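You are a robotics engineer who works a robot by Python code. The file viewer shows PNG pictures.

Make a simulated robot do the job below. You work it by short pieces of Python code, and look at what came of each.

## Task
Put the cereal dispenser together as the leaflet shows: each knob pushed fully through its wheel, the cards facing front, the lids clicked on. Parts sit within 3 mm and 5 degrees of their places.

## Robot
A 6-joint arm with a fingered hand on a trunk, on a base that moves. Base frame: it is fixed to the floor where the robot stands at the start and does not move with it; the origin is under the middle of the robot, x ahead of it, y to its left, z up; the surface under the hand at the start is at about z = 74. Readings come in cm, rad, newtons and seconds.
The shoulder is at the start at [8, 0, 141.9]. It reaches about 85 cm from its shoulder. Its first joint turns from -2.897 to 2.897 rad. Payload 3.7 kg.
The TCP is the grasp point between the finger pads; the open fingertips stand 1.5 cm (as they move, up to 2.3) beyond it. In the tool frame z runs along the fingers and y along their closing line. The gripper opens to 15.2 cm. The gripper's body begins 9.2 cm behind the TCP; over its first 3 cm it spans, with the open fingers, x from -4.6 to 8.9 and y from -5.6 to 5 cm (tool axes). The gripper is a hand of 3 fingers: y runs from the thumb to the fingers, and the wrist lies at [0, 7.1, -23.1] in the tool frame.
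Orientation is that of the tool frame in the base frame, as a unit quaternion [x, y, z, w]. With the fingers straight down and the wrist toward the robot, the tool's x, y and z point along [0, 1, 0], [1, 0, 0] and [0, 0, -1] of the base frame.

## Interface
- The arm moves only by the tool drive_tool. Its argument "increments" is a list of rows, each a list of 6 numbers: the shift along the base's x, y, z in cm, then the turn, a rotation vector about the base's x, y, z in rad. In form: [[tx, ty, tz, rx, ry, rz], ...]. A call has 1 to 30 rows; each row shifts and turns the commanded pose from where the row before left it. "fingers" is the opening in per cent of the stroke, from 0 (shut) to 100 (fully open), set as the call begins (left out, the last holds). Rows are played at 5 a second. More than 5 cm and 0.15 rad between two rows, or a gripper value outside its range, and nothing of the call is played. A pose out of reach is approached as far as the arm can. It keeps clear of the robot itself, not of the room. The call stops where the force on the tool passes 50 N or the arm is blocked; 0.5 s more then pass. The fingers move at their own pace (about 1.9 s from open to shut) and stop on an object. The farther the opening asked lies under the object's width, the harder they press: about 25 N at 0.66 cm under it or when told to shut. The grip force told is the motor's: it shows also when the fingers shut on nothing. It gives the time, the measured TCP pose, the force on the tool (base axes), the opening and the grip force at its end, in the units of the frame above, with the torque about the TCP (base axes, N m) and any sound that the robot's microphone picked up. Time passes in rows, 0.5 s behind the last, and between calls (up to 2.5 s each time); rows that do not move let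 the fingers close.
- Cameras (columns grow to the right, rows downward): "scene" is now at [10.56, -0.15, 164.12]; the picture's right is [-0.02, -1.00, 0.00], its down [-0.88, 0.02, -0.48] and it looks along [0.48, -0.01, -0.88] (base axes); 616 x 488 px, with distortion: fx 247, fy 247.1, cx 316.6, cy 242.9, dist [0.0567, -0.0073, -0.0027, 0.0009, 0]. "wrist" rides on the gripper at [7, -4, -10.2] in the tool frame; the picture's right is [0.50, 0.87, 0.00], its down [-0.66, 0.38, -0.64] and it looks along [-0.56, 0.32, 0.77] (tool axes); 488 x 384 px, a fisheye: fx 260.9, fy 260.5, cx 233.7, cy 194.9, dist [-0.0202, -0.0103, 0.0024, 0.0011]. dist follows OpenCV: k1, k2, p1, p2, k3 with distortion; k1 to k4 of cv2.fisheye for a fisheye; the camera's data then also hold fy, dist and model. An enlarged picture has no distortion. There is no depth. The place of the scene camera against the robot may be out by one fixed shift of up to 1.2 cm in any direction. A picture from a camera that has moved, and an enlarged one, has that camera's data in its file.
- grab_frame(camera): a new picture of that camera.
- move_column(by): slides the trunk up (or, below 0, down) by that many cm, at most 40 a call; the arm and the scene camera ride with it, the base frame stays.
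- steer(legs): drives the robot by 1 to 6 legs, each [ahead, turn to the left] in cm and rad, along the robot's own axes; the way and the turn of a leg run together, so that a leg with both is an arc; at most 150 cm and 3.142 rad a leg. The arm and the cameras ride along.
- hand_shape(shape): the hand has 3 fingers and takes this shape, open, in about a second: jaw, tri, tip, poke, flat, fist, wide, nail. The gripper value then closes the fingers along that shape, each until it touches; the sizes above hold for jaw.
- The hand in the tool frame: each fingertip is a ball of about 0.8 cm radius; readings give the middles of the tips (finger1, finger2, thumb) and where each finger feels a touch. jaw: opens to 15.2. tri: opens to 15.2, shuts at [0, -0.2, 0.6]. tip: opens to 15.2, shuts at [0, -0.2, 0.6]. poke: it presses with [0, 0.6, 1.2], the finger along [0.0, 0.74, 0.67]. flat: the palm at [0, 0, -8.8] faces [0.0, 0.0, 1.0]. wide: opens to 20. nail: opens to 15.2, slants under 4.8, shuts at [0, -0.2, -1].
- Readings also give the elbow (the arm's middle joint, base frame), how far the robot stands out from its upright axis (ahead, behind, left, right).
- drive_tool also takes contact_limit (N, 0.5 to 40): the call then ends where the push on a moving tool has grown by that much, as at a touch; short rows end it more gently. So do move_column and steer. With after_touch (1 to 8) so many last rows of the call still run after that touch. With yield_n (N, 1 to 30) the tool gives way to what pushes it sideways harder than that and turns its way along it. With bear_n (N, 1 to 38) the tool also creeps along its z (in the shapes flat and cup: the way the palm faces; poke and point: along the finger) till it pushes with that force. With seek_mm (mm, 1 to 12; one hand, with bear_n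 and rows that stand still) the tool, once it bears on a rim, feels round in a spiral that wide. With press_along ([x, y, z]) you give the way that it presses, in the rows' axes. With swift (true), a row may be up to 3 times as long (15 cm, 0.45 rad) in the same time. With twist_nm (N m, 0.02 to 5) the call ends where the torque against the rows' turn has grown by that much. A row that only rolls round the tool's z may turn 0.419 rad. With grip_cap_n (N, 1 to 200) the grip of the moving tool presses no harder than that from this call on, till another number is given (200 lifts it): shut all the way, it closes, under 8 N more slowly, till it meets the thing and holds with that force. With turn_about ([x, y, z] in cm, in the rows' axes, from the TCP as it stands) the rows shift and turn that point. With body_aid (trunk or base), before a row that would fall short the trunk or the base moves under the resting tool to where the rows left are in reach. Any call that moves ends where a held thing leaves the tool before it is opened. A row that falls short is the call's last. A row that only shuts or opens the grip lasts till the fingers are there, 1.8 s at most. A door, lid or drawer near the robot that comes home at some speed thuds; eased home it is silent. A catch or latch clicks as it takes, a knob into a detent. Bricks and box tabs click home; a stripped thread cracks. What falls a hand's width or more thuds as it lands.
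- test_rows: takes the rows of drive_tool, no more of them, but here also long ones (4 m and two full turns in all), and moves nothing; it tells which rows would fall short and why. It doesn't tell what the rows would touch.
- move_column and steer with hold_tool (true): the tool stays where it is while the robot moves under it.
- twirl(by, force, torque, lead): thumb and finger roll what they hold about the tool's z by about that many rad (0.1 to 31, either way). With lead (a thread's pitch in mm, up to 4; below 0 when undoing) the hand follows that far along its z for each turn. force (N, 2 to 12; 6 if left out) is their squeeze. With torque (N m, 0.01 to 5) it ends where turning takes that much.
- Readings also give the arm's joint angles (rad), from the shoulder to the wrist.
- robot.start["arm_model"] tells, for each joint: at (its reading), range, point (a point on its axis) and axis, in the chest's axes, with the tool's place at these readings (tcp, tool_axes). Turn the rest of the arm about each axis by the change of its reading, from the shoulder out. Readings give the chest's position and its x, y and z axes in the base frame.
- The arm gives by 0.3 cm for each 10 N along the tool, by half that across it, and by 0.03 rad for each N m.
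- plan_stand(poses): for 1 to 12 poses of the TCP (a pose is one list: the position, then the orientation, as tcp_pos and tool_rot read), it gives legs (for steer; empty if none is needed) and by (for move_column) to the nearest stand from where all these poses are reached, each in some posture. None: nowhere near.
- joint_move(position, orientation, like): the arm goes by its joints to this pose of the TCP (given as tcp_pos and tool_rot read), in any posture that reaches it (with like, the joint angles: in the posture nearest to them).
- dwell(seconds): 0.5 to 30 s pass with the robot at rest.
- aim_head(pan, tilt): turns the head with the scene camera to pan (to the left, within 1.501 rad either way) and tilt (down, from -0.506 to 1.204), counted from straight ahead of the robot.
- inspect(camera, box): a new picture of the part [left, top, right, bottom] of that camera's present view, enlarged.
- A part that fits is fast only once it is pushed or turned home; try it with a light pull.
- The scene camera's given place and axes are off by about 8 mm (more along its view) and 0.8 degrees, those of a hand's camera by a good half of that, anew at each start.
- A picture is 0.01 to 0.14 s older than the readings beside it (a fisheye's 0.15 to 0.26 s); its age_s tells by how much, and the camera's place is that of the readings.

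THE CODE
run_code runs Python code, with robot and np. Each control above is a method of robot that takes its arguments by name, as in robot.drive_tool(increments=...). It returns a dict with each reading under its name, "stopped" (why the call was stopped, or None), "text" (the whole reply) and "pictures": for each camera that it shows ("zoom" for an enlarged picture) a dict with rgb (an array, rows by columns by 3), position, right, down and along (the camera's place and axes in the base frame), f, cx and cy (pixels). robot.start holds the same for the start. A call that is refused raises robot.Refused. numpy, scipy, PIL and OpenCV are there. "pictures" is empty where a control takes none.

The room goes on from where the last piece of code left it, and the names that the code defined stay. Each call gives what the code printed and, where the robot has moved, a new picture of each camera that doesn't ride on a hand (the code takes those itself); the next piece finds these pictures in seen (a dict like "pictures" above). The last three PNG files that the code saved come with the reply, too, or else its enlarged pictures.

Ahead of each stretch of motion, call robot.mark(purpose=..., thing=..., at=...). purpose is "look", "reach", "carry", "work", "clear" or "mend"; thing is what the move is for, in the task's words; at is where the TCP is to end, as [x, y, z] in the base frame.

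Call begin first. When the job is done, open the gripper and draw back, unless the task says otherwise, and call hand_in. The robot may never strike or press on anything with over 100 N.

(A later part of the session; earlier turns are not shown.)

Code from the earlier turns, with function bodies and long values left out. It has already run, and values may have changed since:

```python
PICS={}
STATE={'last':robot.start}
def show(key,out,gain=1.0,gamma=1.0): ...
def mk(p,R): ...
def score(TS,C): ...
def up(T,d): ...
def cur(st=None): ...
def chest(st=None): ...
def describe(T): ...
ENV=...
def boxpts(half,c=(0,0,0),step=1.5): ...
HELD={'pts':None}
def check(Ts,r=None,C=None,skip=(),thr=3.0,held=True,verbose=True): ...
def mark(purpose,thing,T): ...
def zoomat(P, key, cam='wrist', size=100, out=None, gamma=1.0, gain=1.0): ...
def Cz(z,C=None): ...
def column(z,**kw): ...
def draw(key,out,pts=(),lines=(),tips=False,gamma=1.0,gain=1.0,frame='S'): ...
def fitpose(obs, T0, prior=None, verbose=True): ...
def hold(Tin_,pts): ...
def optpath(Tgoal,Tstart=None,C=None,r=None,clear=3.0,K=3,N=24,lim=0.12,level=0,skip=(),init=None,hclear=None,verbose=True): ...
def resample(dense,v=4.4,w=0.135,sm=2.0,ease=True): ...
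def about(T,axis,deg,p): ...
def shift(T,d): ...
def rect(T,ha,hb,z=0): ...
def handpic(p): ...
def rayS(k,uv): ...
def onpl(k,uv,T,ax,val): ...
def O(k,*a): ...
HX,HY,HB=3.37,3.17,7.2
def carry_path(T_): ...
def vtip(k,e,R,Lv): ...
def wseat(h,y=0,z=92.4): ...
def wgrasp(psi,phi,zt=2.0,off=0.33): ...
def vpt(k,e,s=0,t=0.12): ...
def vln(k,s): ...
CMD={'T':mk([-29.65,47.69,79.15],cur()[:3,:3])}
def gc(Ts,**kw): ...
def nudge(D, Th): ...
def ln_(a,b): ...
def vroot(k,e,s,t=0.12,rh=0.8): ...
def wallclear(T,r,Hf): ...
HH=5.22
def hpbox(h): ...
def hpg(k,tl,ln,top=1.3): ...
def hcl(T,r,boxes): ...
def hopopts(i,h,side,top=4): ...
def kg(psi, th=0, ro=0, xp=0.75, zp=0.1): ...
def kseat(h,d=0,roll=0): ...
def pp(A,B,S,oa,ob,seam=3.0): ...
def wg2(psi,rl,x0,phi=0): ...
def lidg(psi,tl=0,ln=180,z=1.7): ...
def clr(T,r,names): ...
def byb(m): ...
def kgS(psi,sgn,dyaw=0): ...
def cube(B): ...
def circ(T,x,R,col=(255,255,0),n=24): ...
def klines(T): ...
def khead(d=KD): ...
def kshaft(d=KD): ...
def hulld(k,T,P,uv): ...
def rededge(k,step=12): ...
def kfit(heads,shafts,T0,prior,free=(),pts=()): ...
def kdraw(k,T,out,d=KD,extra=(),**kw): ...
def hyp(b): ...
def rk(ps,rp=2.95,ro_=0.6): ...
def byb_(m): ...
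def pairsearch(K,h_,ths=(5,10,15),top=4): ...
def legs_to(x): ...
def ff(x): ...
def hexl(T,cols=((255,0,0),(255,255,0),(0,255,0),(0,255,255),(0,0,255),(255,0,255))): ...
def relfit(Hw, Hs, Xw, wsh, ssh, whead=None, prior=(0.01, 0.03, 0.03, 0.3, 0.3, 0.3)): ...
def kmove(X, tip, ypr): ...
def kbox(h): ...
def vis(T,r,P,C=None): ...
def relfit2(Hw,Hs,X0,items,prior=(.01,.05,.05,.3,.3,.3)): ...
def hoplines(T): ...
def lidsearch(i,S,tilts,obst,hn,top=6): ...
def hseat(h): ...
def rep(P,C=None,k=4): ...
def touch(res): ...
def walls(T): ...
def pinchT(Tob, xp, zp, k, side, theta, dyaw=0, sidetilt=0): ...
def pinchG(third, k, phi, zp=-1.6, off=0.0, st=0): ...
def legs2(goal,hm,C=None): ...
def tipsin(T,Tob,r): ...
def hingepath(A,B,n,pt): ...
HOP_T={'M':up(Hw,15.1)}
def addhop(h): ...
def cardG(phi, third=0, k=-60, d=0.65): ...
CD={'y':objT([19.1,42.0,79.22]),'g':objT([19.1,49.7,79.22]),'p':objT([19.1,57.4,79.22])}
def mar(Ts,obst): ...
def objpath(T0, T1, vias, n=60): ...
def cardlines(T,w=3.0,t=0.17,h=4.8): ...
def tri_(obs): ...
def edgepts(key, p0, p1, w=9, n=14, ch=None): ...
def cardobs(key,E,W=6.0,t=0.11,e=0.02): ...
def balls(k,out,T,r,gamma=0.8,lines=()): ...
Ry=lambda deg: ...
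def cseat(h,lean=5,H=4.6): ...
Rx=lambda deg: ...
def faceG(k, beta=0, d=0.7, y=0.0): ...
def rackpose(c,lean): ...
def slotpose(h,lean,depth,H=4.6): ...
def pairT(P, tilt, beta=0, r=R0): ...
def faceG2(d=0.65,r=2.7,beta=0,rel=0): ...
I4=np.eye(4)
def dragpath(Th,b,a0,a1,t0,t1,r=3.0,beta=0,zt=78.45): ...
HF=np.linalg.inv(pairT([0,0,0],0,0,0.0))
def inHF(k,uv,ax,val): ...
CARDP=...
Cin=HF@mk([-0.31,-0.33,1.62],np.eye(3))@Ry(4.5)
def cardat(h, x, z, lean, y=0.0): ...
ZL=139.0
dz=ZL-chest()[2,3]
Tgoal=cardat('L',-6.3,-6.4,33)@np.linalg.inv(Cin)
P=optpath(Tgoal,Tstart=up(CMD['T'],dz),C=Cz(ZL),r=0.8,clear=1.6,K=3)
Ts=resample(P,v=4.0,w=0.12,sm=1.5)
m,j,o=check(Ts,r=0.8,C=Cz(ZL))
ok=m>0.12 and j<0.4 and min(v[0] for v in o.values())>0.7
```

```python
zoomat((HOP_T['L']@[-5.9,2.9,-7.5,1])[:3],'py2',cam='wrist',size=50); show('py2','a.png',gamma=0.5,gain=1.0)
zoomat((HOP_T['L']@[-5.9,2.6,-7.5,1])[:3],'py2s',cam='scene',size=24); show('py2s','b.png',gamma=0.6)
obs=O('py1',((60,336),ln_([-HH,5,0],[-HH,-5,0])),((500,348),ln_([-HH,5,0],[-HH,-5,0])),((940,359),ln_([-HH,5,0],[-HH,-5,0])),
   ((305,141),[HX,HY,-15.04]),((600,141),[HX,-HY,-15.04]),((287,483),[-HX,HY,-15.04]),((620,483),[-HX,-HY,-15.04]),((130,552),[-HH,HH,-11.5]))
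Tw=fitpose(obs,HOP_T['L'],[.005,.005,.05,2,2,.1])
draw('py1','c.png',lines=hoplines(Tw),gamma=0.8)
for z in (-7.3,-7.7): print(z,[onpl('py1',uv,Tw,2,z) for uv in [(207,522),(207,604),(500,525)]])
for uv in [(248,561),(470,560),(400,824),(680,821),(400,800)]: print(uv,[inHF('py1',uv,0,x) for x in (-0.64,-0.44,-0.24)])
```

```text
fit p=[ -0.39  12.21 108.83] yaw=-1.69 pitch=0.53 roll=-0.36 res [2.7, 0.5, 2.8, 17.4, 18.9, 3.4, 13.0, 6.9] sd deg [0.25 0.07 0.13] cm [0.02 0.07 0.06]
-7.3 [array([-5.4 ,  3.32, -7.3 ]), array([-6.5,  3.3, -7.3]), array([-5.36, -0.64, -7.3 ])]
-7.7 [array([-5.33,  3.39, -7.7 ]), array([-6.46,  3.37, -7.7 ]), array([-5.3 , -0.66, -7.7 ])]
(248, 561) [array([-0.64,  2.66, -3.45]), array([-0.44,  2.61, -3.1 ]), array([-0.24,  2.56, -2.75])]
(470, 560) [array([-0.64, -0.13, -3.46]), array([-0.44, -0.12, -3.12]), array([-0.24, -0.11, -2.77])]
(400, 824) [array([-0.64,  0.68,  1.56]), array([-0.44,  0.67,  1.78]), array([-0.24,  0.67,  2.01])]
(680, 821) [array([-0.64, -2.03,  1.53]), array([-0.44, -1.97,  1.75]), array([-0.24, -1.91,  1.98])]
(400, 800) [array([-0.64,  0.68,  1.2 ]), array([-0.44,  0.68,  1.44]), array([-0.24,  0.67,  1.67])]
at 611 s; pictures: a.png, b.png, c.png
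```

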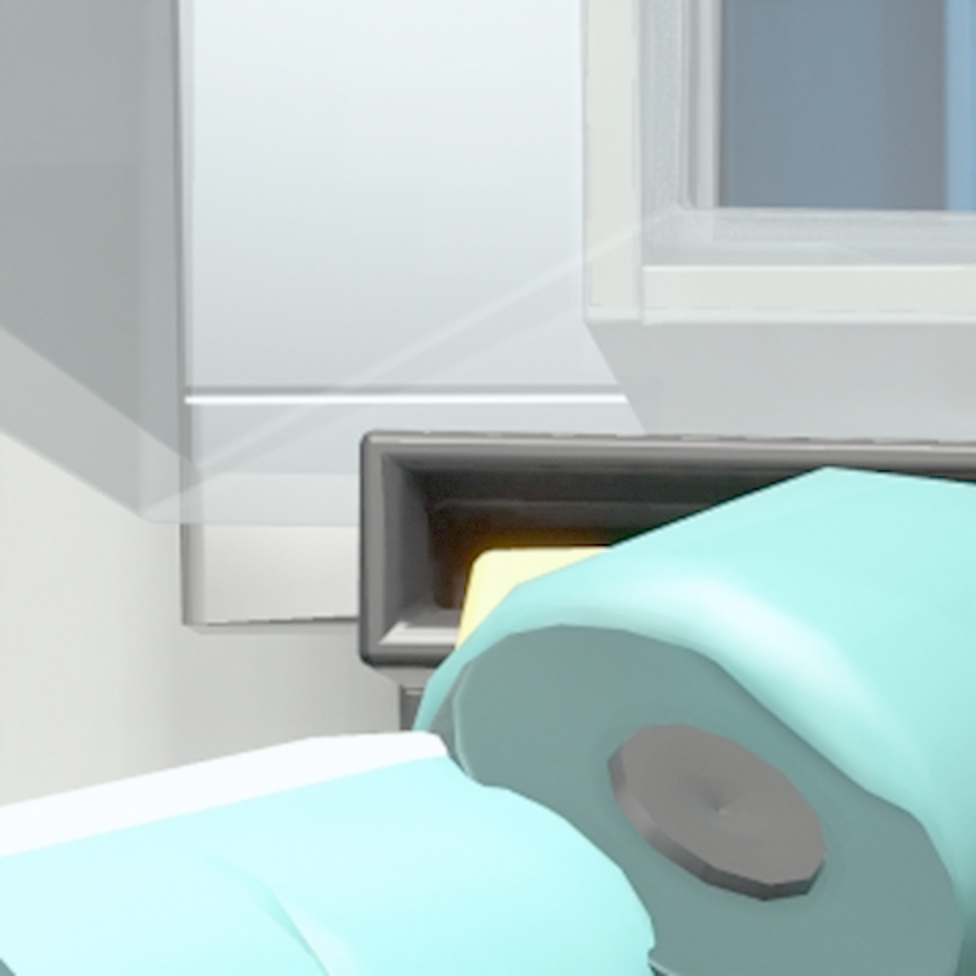

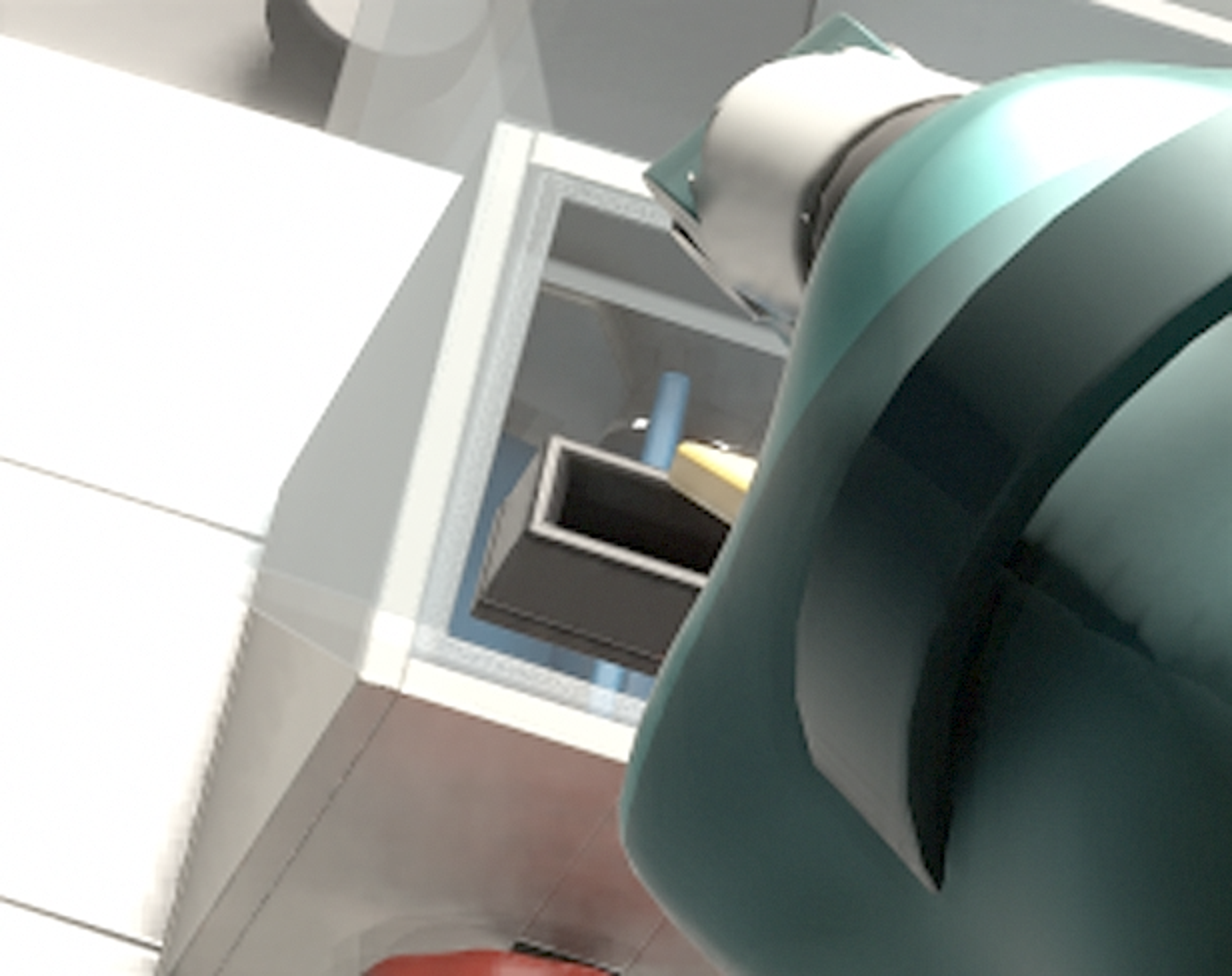

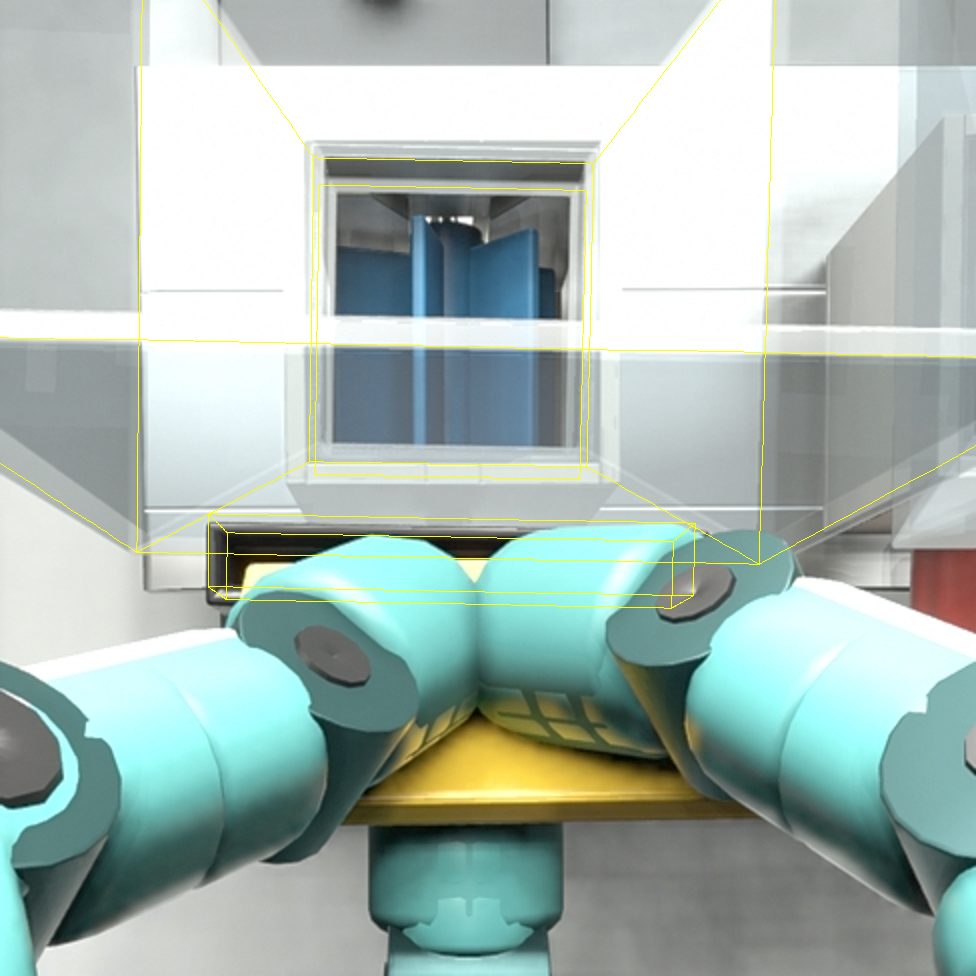

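```python
Hi=np.linalg.inv(HOP_T['L']); toH=lambda X:(Hi@[*X,1])[:3].round(2)
out={}
for n,o in {'hold back-left':[('py2',(362,434)),('py2s',(552,434))],'hold front-left':[('py2',(360,666)),('py2s',(529,529))],'card back-left':[('py2',(476,549)),('py2s',(681,440))]}.items():
    X,e=tri_(o); out[n]=X; print(n,toH(X),e)
Th=handpic(PICS['py2']); print('card corner in hand',(np.linalg.inv(Th@HF)@[*out['card back-left'],1])[:3].round(2))
print('camera',toH(rayS('py2',(400,400))[0]))
for uv in [(550,436),(550,457),(550,487),(550,505),(430,622),(430,645),(430,667),(360,550),(383,550),(420,550)]: print(uv,onpl('py2',uv,HOP_T['L'],2,toH(out['hold back-left'])[2]))
print('rim',[onpl('py1',uv,HOP_T['L'],2,0) for uv in [(60,336),(500,348),(940,359)]])
print('finger backs',[[onpl('py1',uv,HOP_T['L'],2,z) for z in (-2.0,-3.0)] for uv in [(390,535),(640,524),(760,531)]])
print([toH((Th@[*t,1])[:3]) for t in STATE['last']['fingertips']])
```

```text
hold back-left [-5.57  3.51 -7.26] [0.01, 0.01]
hold front-left [-6.63  3.52 -7.18] [0.0, 0.0]
card back-left [-6.28  2.78 -5.77] [0.01, 0.01]
card corner in hand [-0.22  2.54 -2.66]
camera [-8.28  0.7   9.72]
(550, 436) [-5.57  2.65 -7.26]
(550, 457) [-5.66  2.65 -7.26]
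(550, 487) [-5.8   2.65 -7.26]
(550, 505) [-5.88  2.65 -7.26]
(430, 622) [-6.42  3.21 -7.26]
(430, 645) [-6.53  3.21 -7.26]
(430, 667) [-6.63  3.21 -7.26]
(360, 550) [-6.09  3.53 -7.26]
(383, 550) [-6.09  3.42 -7.26]
(420, 550) [-6.09  3.25 -7.26]
rim [array([-5.35,  3.39,  0.  ]), array([-5.43,  0.13,  0.  ]), array([-5.5 , -3.16,  0.  ])]
finger backs [[array([-6.51,  1.  , -2.  ]), array([-6.36,  1.02, -3.  ])], [array([-6.41, -1.26, -2.  ]), array([-6.25, -1.43, -3.  ])], [array([-6.47, -2.35, -2.  ]), array([-6.31, -2.61, -3.  ])]]
[array([-7.38, -0.45, -3.21]), array([-8.69,  0.21, -4.32]), array([-7.44,  0.88, -3.35])]
at 611 s; pictures: none, as the robot has not moved
```

```python
Cin=HF@mk([-0.44,-0.45,1.62],np.eye(3)); hold(Cin,CARDP)
T0=CMD['T'].copy(); c=(cur()@Cin)[:3,3]
Tb=shift(about(T0,[0,0,1],-0.9,c),[0,0.39,0])
Ts=[shift(Tb,[0.3,0,-0.4]),shift(Tb,[0.42,0,-0.8]),shift(Tb,[0.45,0,-1.1]),shift(Tb,[0.48,0,-1.35]),shift(Tb,[0.53,0,-1.55]),shift(Tb,[0.56,0,-1.72])]
res=gc(Ts,hold=3,contact_limit=2); print(touch(res))
zoomat((HOP_T['L']@[-5.9,2.9,-7.5,1])[:3],'py3',cam='wrist',size=50); show('py3','a.png',gamma=0.5,gain=1.0)
zoomat((HOP_T['L']@[-5.9,2.6,-7.5,1])[:3],'py3s',cam='scene',size=24); show('py3s','b.png',gamma=0.6)
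zoomat((HOP_T['L']@[-5.8,0,-7,1])[:3],'py4',cam='wrist',size=170); show('py4','c.png',gamma=0.8)
Th=handpic(PICS['py4']); print([toH((Th@[*t,1])[:3]) for t in STATE['last']['fingertips']])
```

```text
t=612.8 p=[ -7.77  12.67 104.6 ] psi=-121.5 tilt=37.6 lean=178 F=[-1.7  0.9  1.3] M=[-0.02  0.04  0.02] w=0.06 g=4.2 stop=None
   q [1.042, 0.215, 0.0, 2.07, 1.068, -1.648, 1.707] base [-58.2  23.9 138.9] 22.2 tips [[0.74, 0.38, 0.56], [-1.08, 0.52, 0.64], [-0.04, -0.71, 0.64]] ['mean force: [-0.95, 0.2, 0.94]', 'touch: [-, [-0.58, 0.32, 0.73], [-0.13, -0.15, 0.52]]', "joints allow a turn about the tool's z of: [1.222, -0.524]", 'stops so far: 3']
   meas-cmd [-0.07 -0.08  0.07] [-0.17 -0.14 -0.02]
 [-, [-0.58, 0.32, 0.73], [-0.13, -0.15, 0.52]]
[array([-6.91, -0.2 , -4.9 ]), array([-8.16,  0.61, -5.96]), array([-6.95,  1.14, -5.04])]
at 613 s; pictures: scene, a.png, b.png, c.png
```

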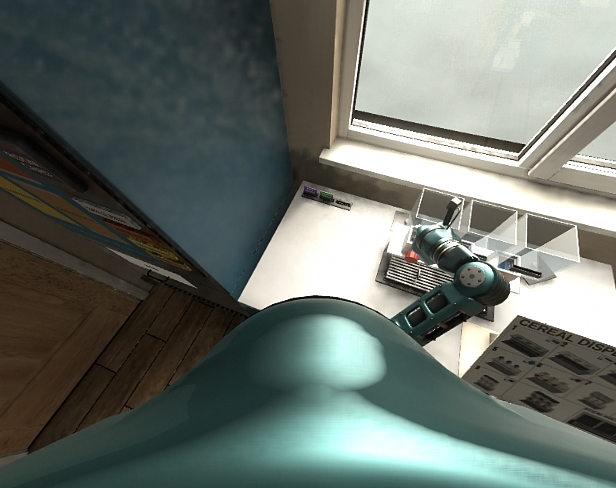

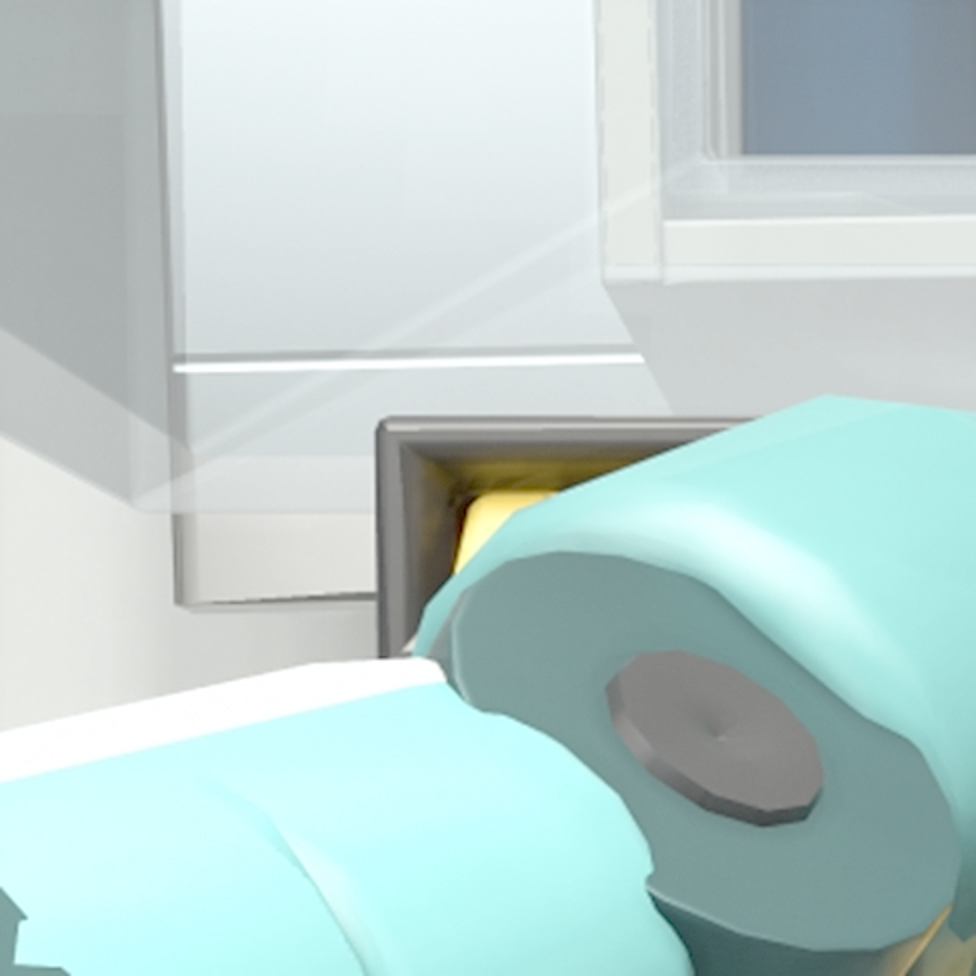

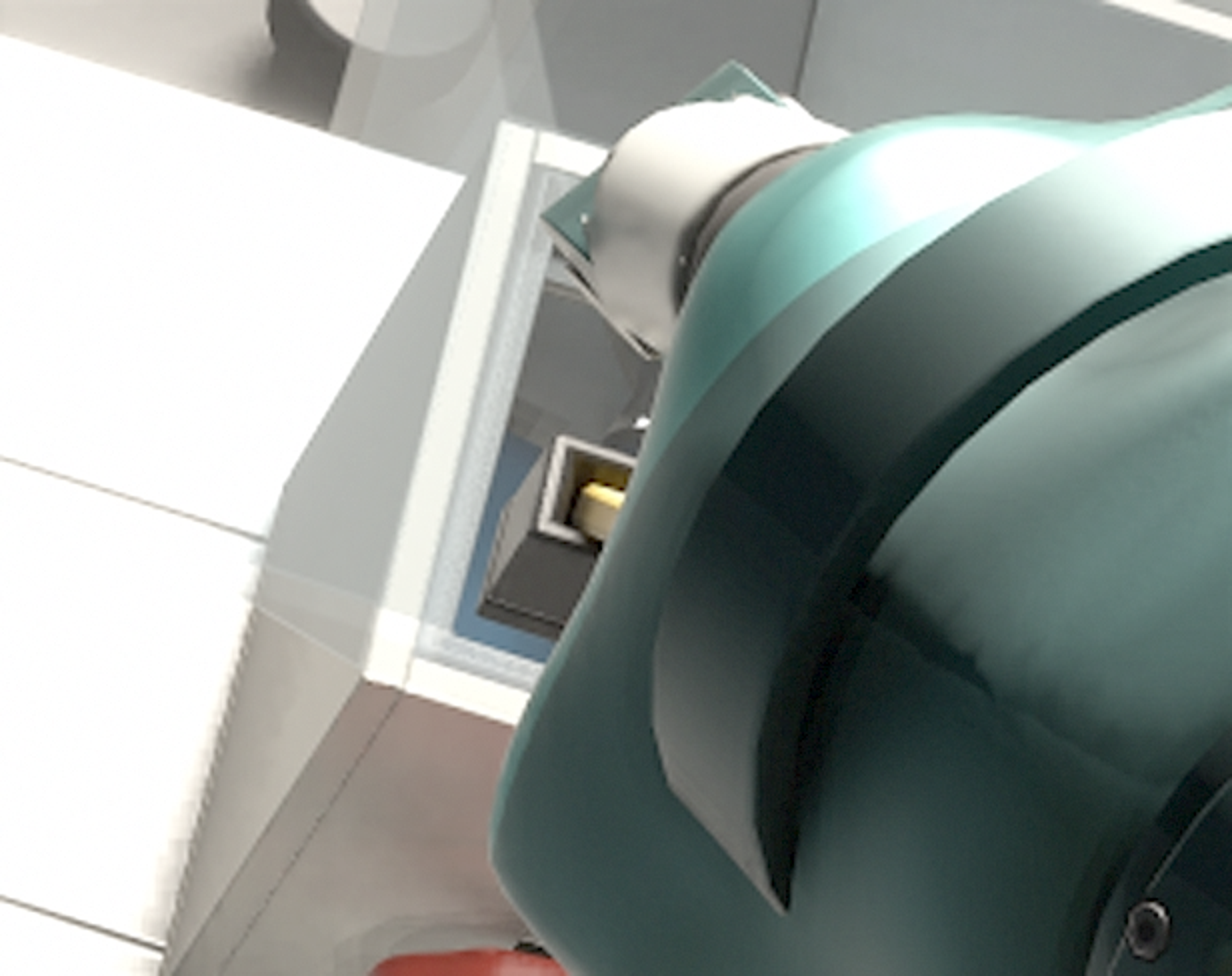

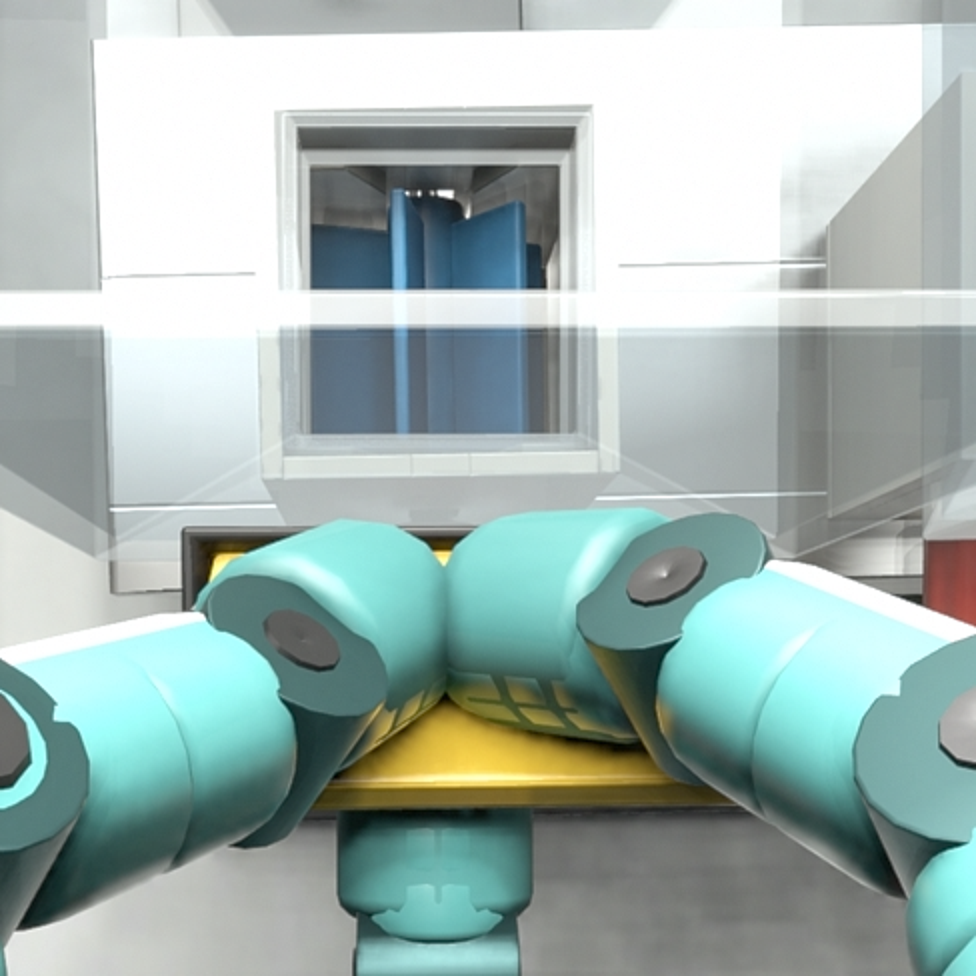

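```python
X,e=tri_([('py3',(470,492)),('py3s',(588,482))]); print('card corner',toH(X),e)
X,e=tri_([('py3',(377,417)),('py3s',(559,434))]); print('holder corner',toH(X),e)
T0=CMD['T'].copy()
mark('work','yellow card (CORN FLAKES)',up(T0,1.4))
res=gc([T0,T0,up(T0,0.1),up(T0,0.35),up(T0,0.65),up(T0,0.95),up(T0,1.2),up(T0,1.35)],r=1.5,hold=3); print(touch(res))
zoomat((HOP_T['L']@[-5.9,2.6,-7.0,1])[:3],'py5s',cam='scene',size=24); show('py5s','b.png',gamma=0.6)
zoomat((HOP_T['L']@[-6.3,0,-6,1])[:3],'py5',cam='wrist',size=170); draw('py5','c.png',gamma=0.8,tips=True)
Th=handpic(PICS['py5']); print([toH((Th@[*t,1])[:3]) for t in STATE['last']['fingertips']])
```

```text
card corner [-5.8   3.08 -7.49] [0.03, 0.03]
holder corner [-5.51  3.43 -7.36] [0.02, 0.02]
t=616.0 p=[ -7.72  12.76 105.89] psi=-121.5 tilt=37.6 lean=178 F=[-0.7  0.3 -0.2] M=[-0.02 -0.01  0.01] w=1.46 g=0.1 stop=None
   q [1.038, 0.237, 0.0, 2.096, 1.07, -1.669, 1.751] base [-58.1  23.9 138.9] 22.2 tips [[1.31, 0.78, 0.57], [-1.28, 0.73, 0.59], [0.02, -1.59, 0.58]] ['mean force: [-0.2, 0.24, -0.17]', "joints allow a turn about the tool's z of: [1.222, -0.524]", 'stops so far: 3']
   meas-cmd [-0.01  0.01  0.01] [-0.17 -0.14 -0.02]
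no touch
[array([-6.49, -0.73, -3.45]), array([-8.22,  0.63, -4.82]), array([-6.39,  1.97, -3.43])]
at 616 s; pictures: scene, b.png, c.png
```

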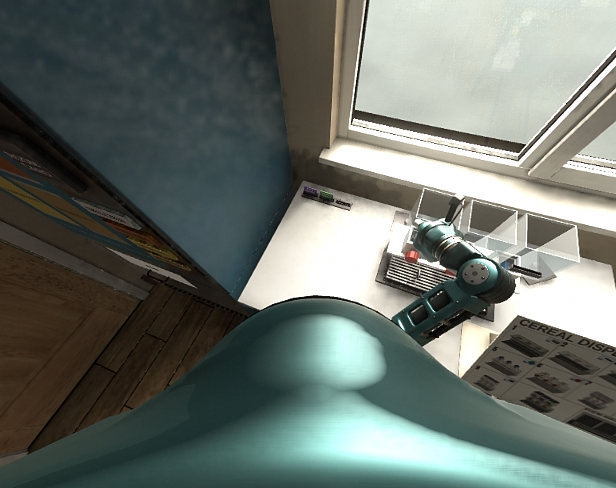

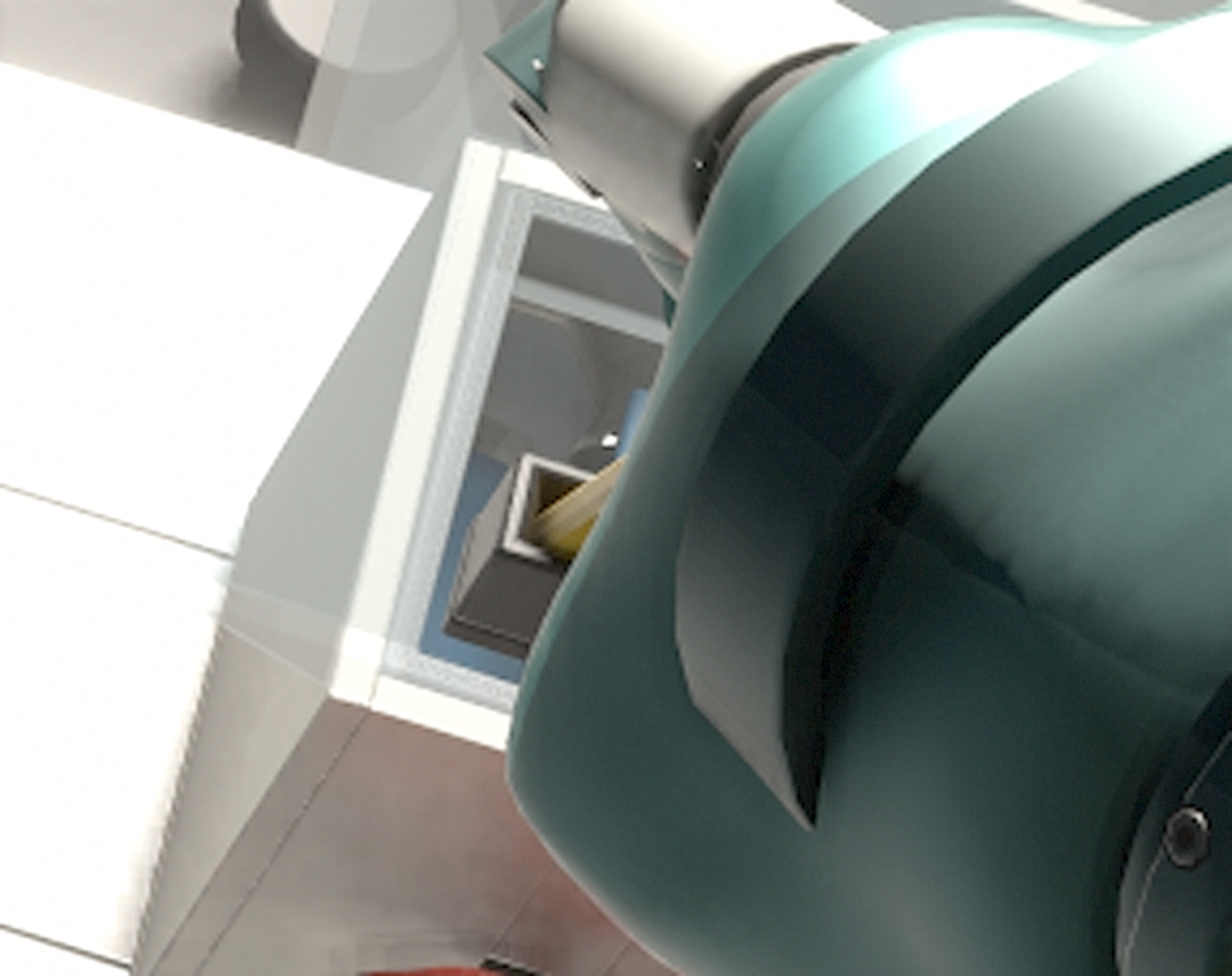

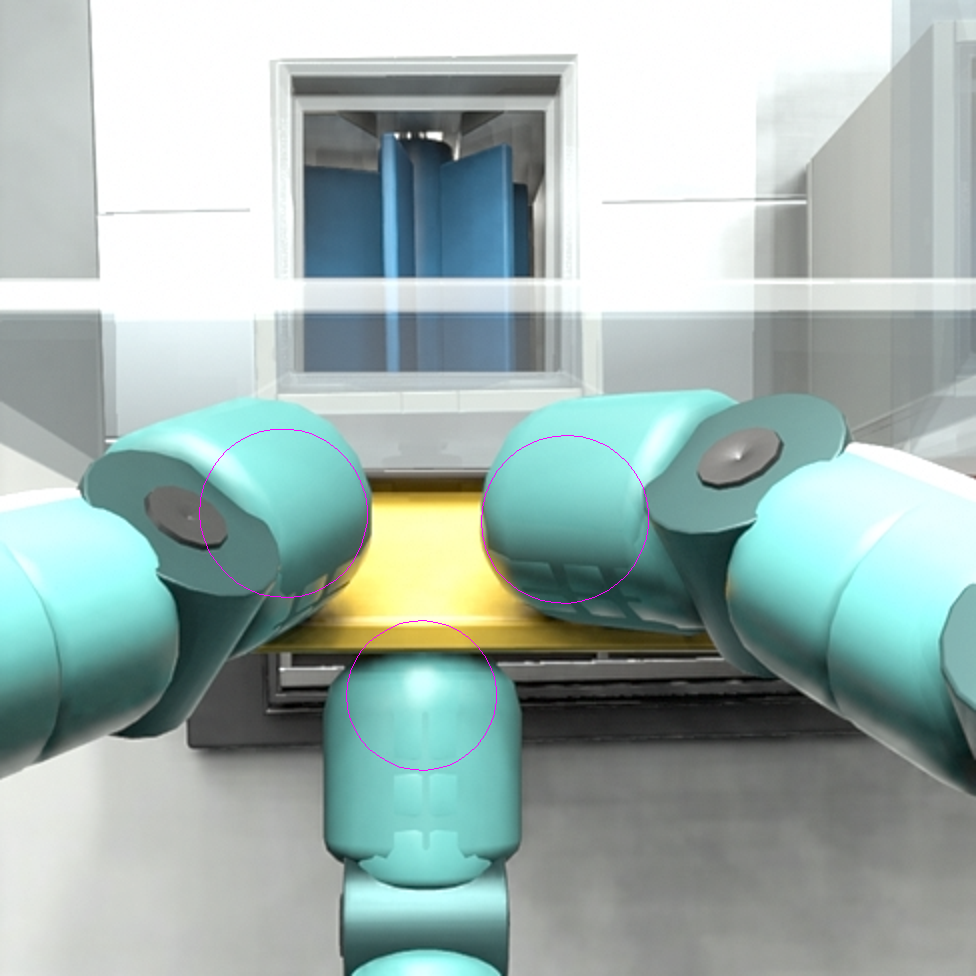

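```python
print([onpl('py5',uv,HOP_T['L'],2,-4.25) for uv in [(420,624),(420,652)]])
def rollpath(h,Th,t1=76,xp=-6.47,zf=-4.92,n=8,r=1.5):
    Hh=HOP_T[h]; Hn=np.linalg.inv(Hh); tp=tipsin(Th,Hh,r); P0=(tp[0]+tp[2])/2; zf0=tp[1][2]
    t0=np.degrees(np.arccos(-Th[2,2])); ax=-(Th@HF)[:3,1]; out=[]
    wt=np.ones(n); wt[0]=0.6; wt[-2]=0.6; wt[-1]=0.3
    for f in np.cumsum(wt)/wt.sum():
        tl=t0+f*(t1-t0); T=about(Th,ax,tl-t0,Th[:3,3]); q=tipsin(T,Hh,r); P=(q[0]+q[2])/2
        d=np.array([P0[0]+f*(xp-P0[0])-P[0],P0[1]-P[1],zf0+f*(zf-zf0)-q[1][2]])
        out.append(shift(T,Hh[:3,:3]@d))
    return out
W=rollpath('L',Th)
for w in W: print(describe(w),tipsin(w,HOP_T['L'],1.5)[:2],round(score(w,chest())[0],2),clr(w,1.5,['TL','CL','TM','leaflet']))
m,j,o=check(W,r=1.5,held=False)
```

```text
[array([-7.46,  0.65, -4.25]), array([-7.75,  0.66, -4.25])]
p=[ -7.75  12.66 105.99] psi=-121.4 tilt=41.1 lean=178 [array([-6.47, -0.7 , -3.37]), array([-8.15,  0.62, -4.85])] 0.38 {'TL': (0.38, 'fing2', 0)}
p=[ -7.74  12.66 106.04] psi=-121.4 tilt=47.0 lean=178 [array([-6.48, -0.7 , -3.22]), array([-7.99,  0.62, -4.87])] 0.46 {'TL': (0.38, 'fing2', 0)}
p=[ -7.72  12.66 106.09] psi=-121.4 tilt=52.9 lean=178 [array([-6.48, -0.7 , -3.08]), array([-7.82,  0.62, -4.87])] 0.47 {'TL': (0.39, 'fing2', 0)}
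p=[ -7.7   12.66 106.11] psi=-121.4 tilt=58.8 lean=178 [array([-6.48, -0.7 , -2.96]), array([-7.63,  0.61, -4.89])] 0.5 {'TL': (0.39, 'fing2', 0)}
p=[ -7.66  12.66 106.12] psi=-121.4 tilt=64.7 lean=178 [array([-6.48, -0.7 , -2.86]), array([-7.42,  0.61, -4.9 ])] 0.52 {'TL': (0.39, 'fing2', 0)}
p=[ -7.61  12.66 106.11] psi=-121.4 tilt=70.7 lean=178 [array([-6.48, -0.7 , -2.79]), array([-7.21,  0.61, -4.91])] 0.5 {'TL': (0.39, 'fing2', 0)}
p=[ -7.58  12.66 106.1 ] psi=-121.4 tilt=74.2 lean=178 [array([-6.49, -0.7 , -2.74]), array([-7.08,  0.6 , -4.91])] 0.49 {'TL': (0.4, 'fing2', 0)}
p=[ -7.57  12.66 106.09] psi=-121.4 tilt=76.0 lean=178 [array([-6.49, -0.7 , -2.73]), array([-7.01,  0.6 , -4.92])] 0.48 {'TL': (0.4, 'fing2', 0), 'CL': (1.46, 'fing1', 1)}
n=8 min margin 0.38 at 0 q=[ 1.057  0.197  0.     2.107  1.105 -1.623  1.687] maxjump 0.17 end q=[ 1.171 -0.051  0.     1.891  1.637 -1.33   0.806] clear: {'TL': (0.38, 'fing2', 0), 'CL': (1.46, 'fing1', 7)}
at 616 s; pictures: none, as the robot has not moved
```

```python
HELD['pts']=None
res=gc([nudge(w,Th) for w in W],hold=3,contact_limit=3); print(touch(res))
zoomat((HOP_T['L']@[-6.1,0,-5.5,1])[:3],'py6s',cam='scene',size=50); show('py6s','b.png',gamma=0.7)
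zoomat((HOP_T['L']@[-6.1,0,-5.5,1])[:3],'py6',cam='wrist',size=190); draw('py6','c.png',gamma=0.8,tips=True,lines=cardlines(HOP_T['L']@mk([-6.1,0.17,-4.3],np.eye(3)),t=0.2,h=4.3))
Th=handpic(PICS['py6']); print([toH((Th@[*t,1])[:3]) for t in STATE['last']['fingertips']])
```

```text
t=618.4 p=[ -7.55  12.71 106.04] psi=-121.2 tilt=75.9 lean=179 F=[ 0.2 -0.1  0.7] M=[ 0.01 -0.05  0.01] w=1.46 g=0.0 stop=None
   q [1.173, -0.047, 0.0, 1.89, 1.635, -1.333, 0.81] base [-58.1  23.9 138.9] 22.2 tips [[1.31, 0.78, 0.57], [-1.28, 0.73, 0.59], [0.02, -1.59, 0.58]] ['mean force: [-0.05, 0.05, -0.07]', "joints allow a turn about the tool's z of: [1.571, -4.189]", 'stops so far: 3']
   meas-cmd [-0.03 -0.04  0.02] [-0.19  0.1   0.01]
no touch
[array([-6.67, -0.74, -2.71]), array([-7.17,  0.6 , -4.87]), array([-6.61,  1.96, -2.66])]
at 618 s; pictures: scene, b.png, c.png
```

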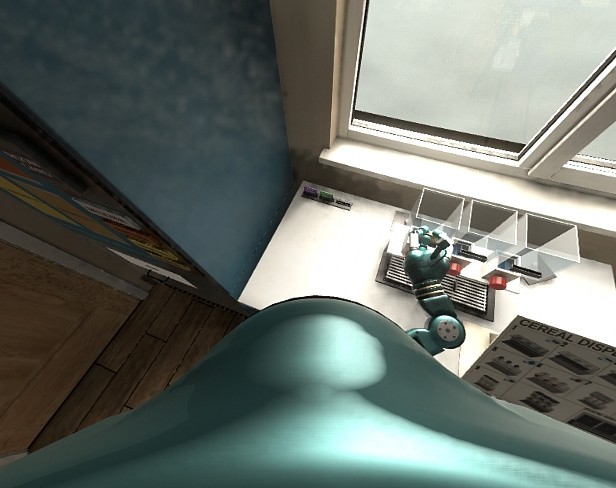

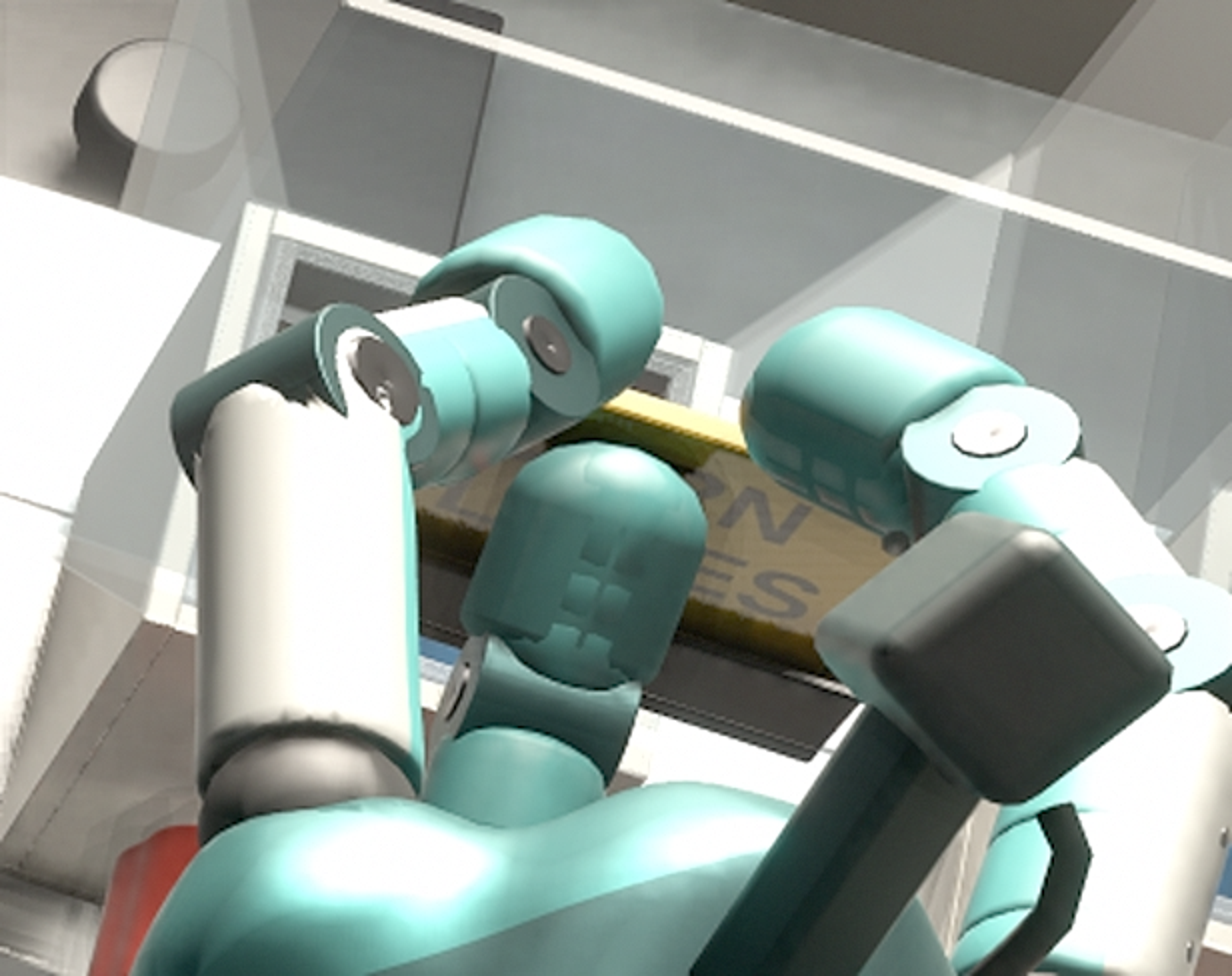

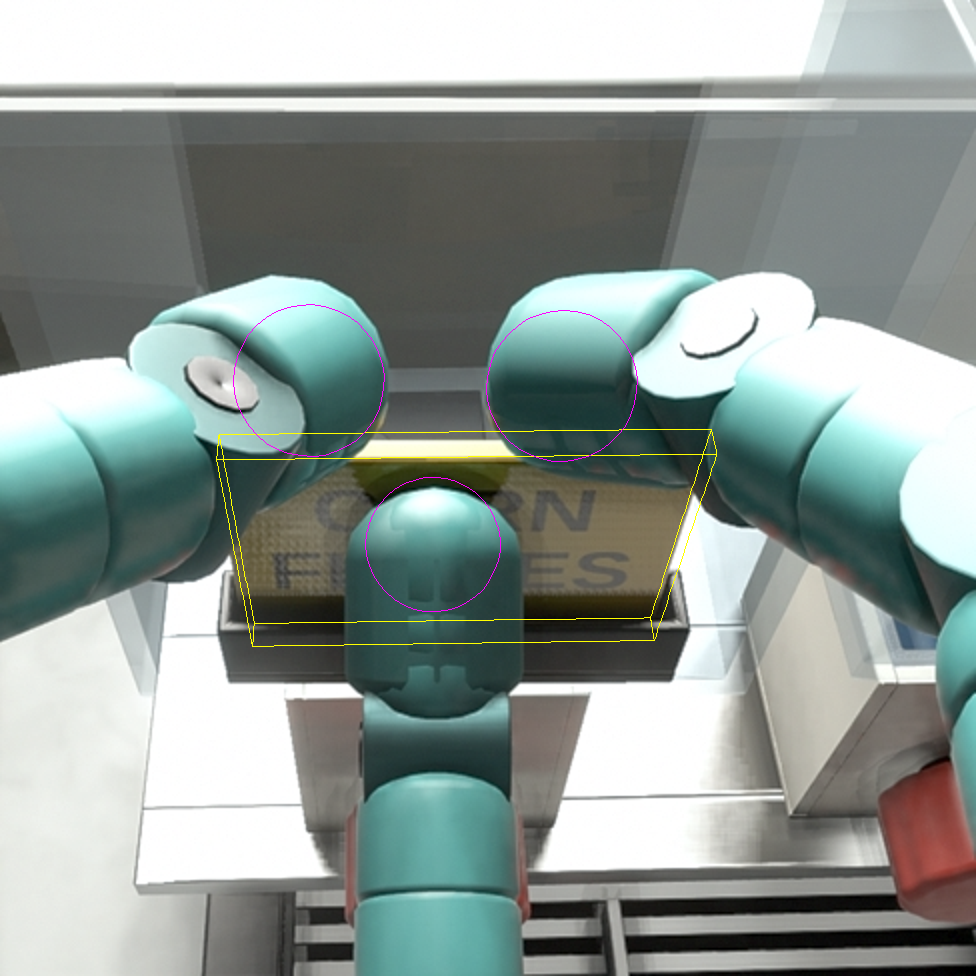

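```python
zoomat((HOP_T['L']@[-6.1,-2.2,-6.2,1])[:3],'py7',cam='wrist',size=80); show('py7','a.png',gamma=0.6)
zoomat((HOP_T['L']@[-6.1,2.5,-6.2,1])[:3],'py8',cam='wrist',size=80); show('py8','b.png',gamma=0.6)
print('top edge',tri_([('py6',(435,461)),('py6s',(680,432))])[0], [onpl('py6',uv,HOP_T['L'],2,-4.3) for uv in [(435,440),(435,461)]],[onpl('py6s',uv,HOP_T['L'],2,-4.3) for uv in [(680,404),(675,429)]])
print('holder front',onpl('py6',(300,629),HOP_T['L'],2,-7.3),onpl('py6s',(760,662),HOP_T['L'],2,-7.3))
```

```text
top edge [ -7.69  12.62 106.57] [array([-6.03,  0.55, -4.3 ]), array([-6.36,  0.56, -4.3 ])] [array([-5.71,  0.15, -4.3 ]), array([-6.05,  0.15, -4.3 ])]
holder front [-6.82  2.36 -7.3 ] [-6.59 -2.03 -7.3 ]
at 618 s; pictures: a.png, b.png
```

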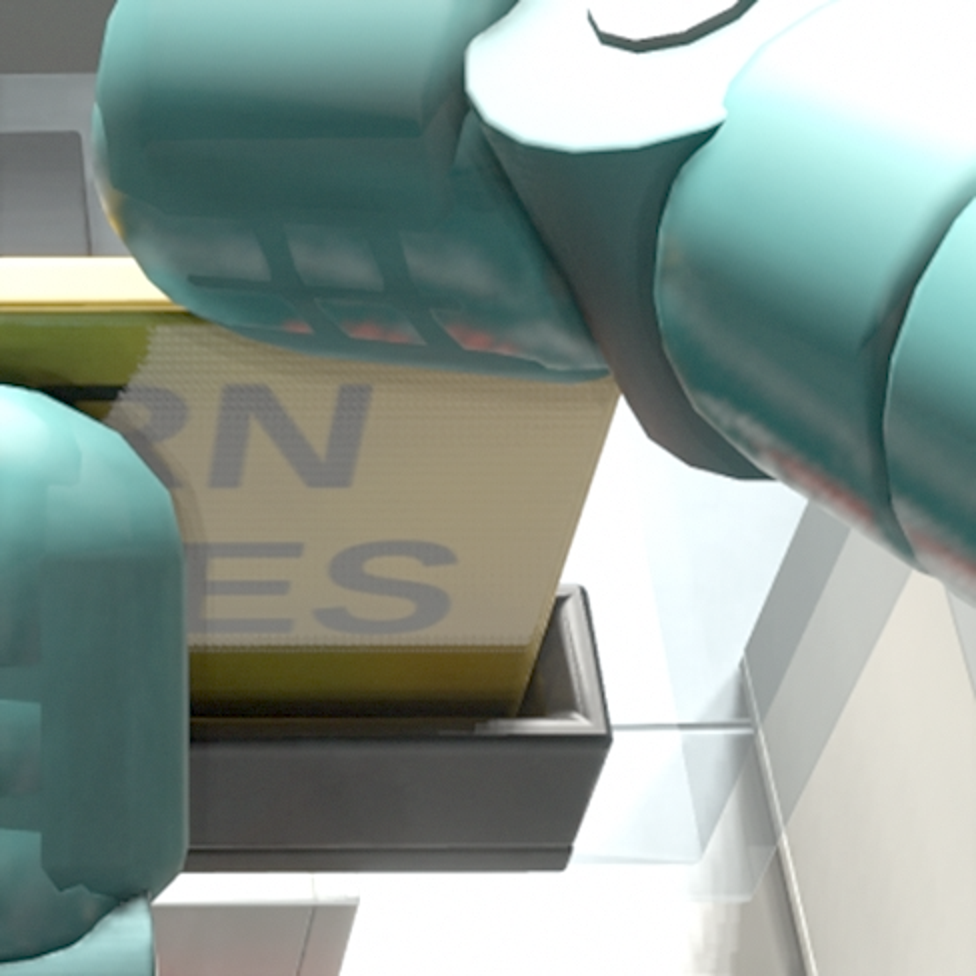

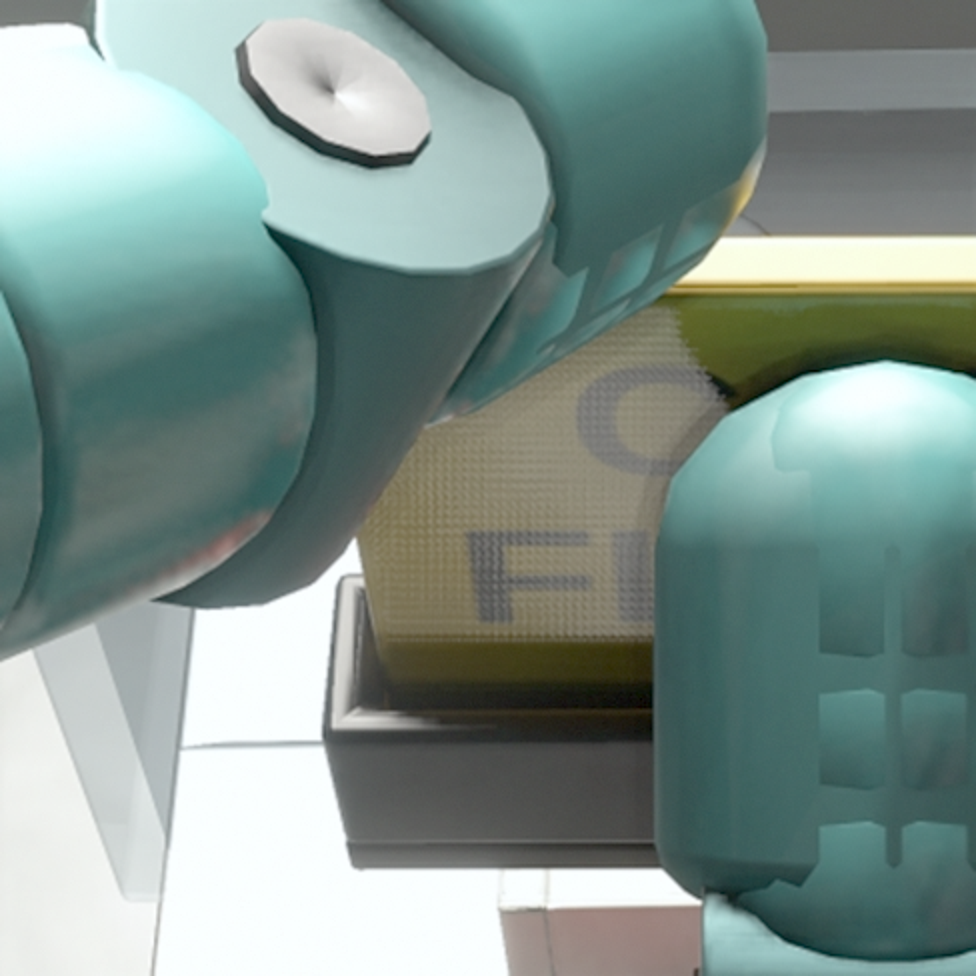

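```python
zoomat([18.6,49.6,77.5],'cds9',cam='scene',size=60)
print('green top right',onpl('cy13',(153,452),I4,2,78.9),'pocket',onpl('cy13',(246,430),I4,2,75.8),onpl('cy13',(100,393),I4,2,75.8),onpl('cy13',(100,468),I4,2,75.8))
CD['g']=mk([18.5,49.55,78.9],np.eye(3)); CD['p']=mk([18.6,57.3,78.9],np.eye(3))
draw('cds9','a.png',lines=cardlines(CD['g'],t=.2,h=4.3)+cardlines(CD['p'],t=.2,h=4.3),gamma=0.7)
```

```text
green top right [18.43 46.72 78.9 ] pocket [18.44 45.98 75.8 ] [19.05 48.37 75.8 ] [17.81 48.5  75.8 ]
at 618 s; pictures: a.png
```

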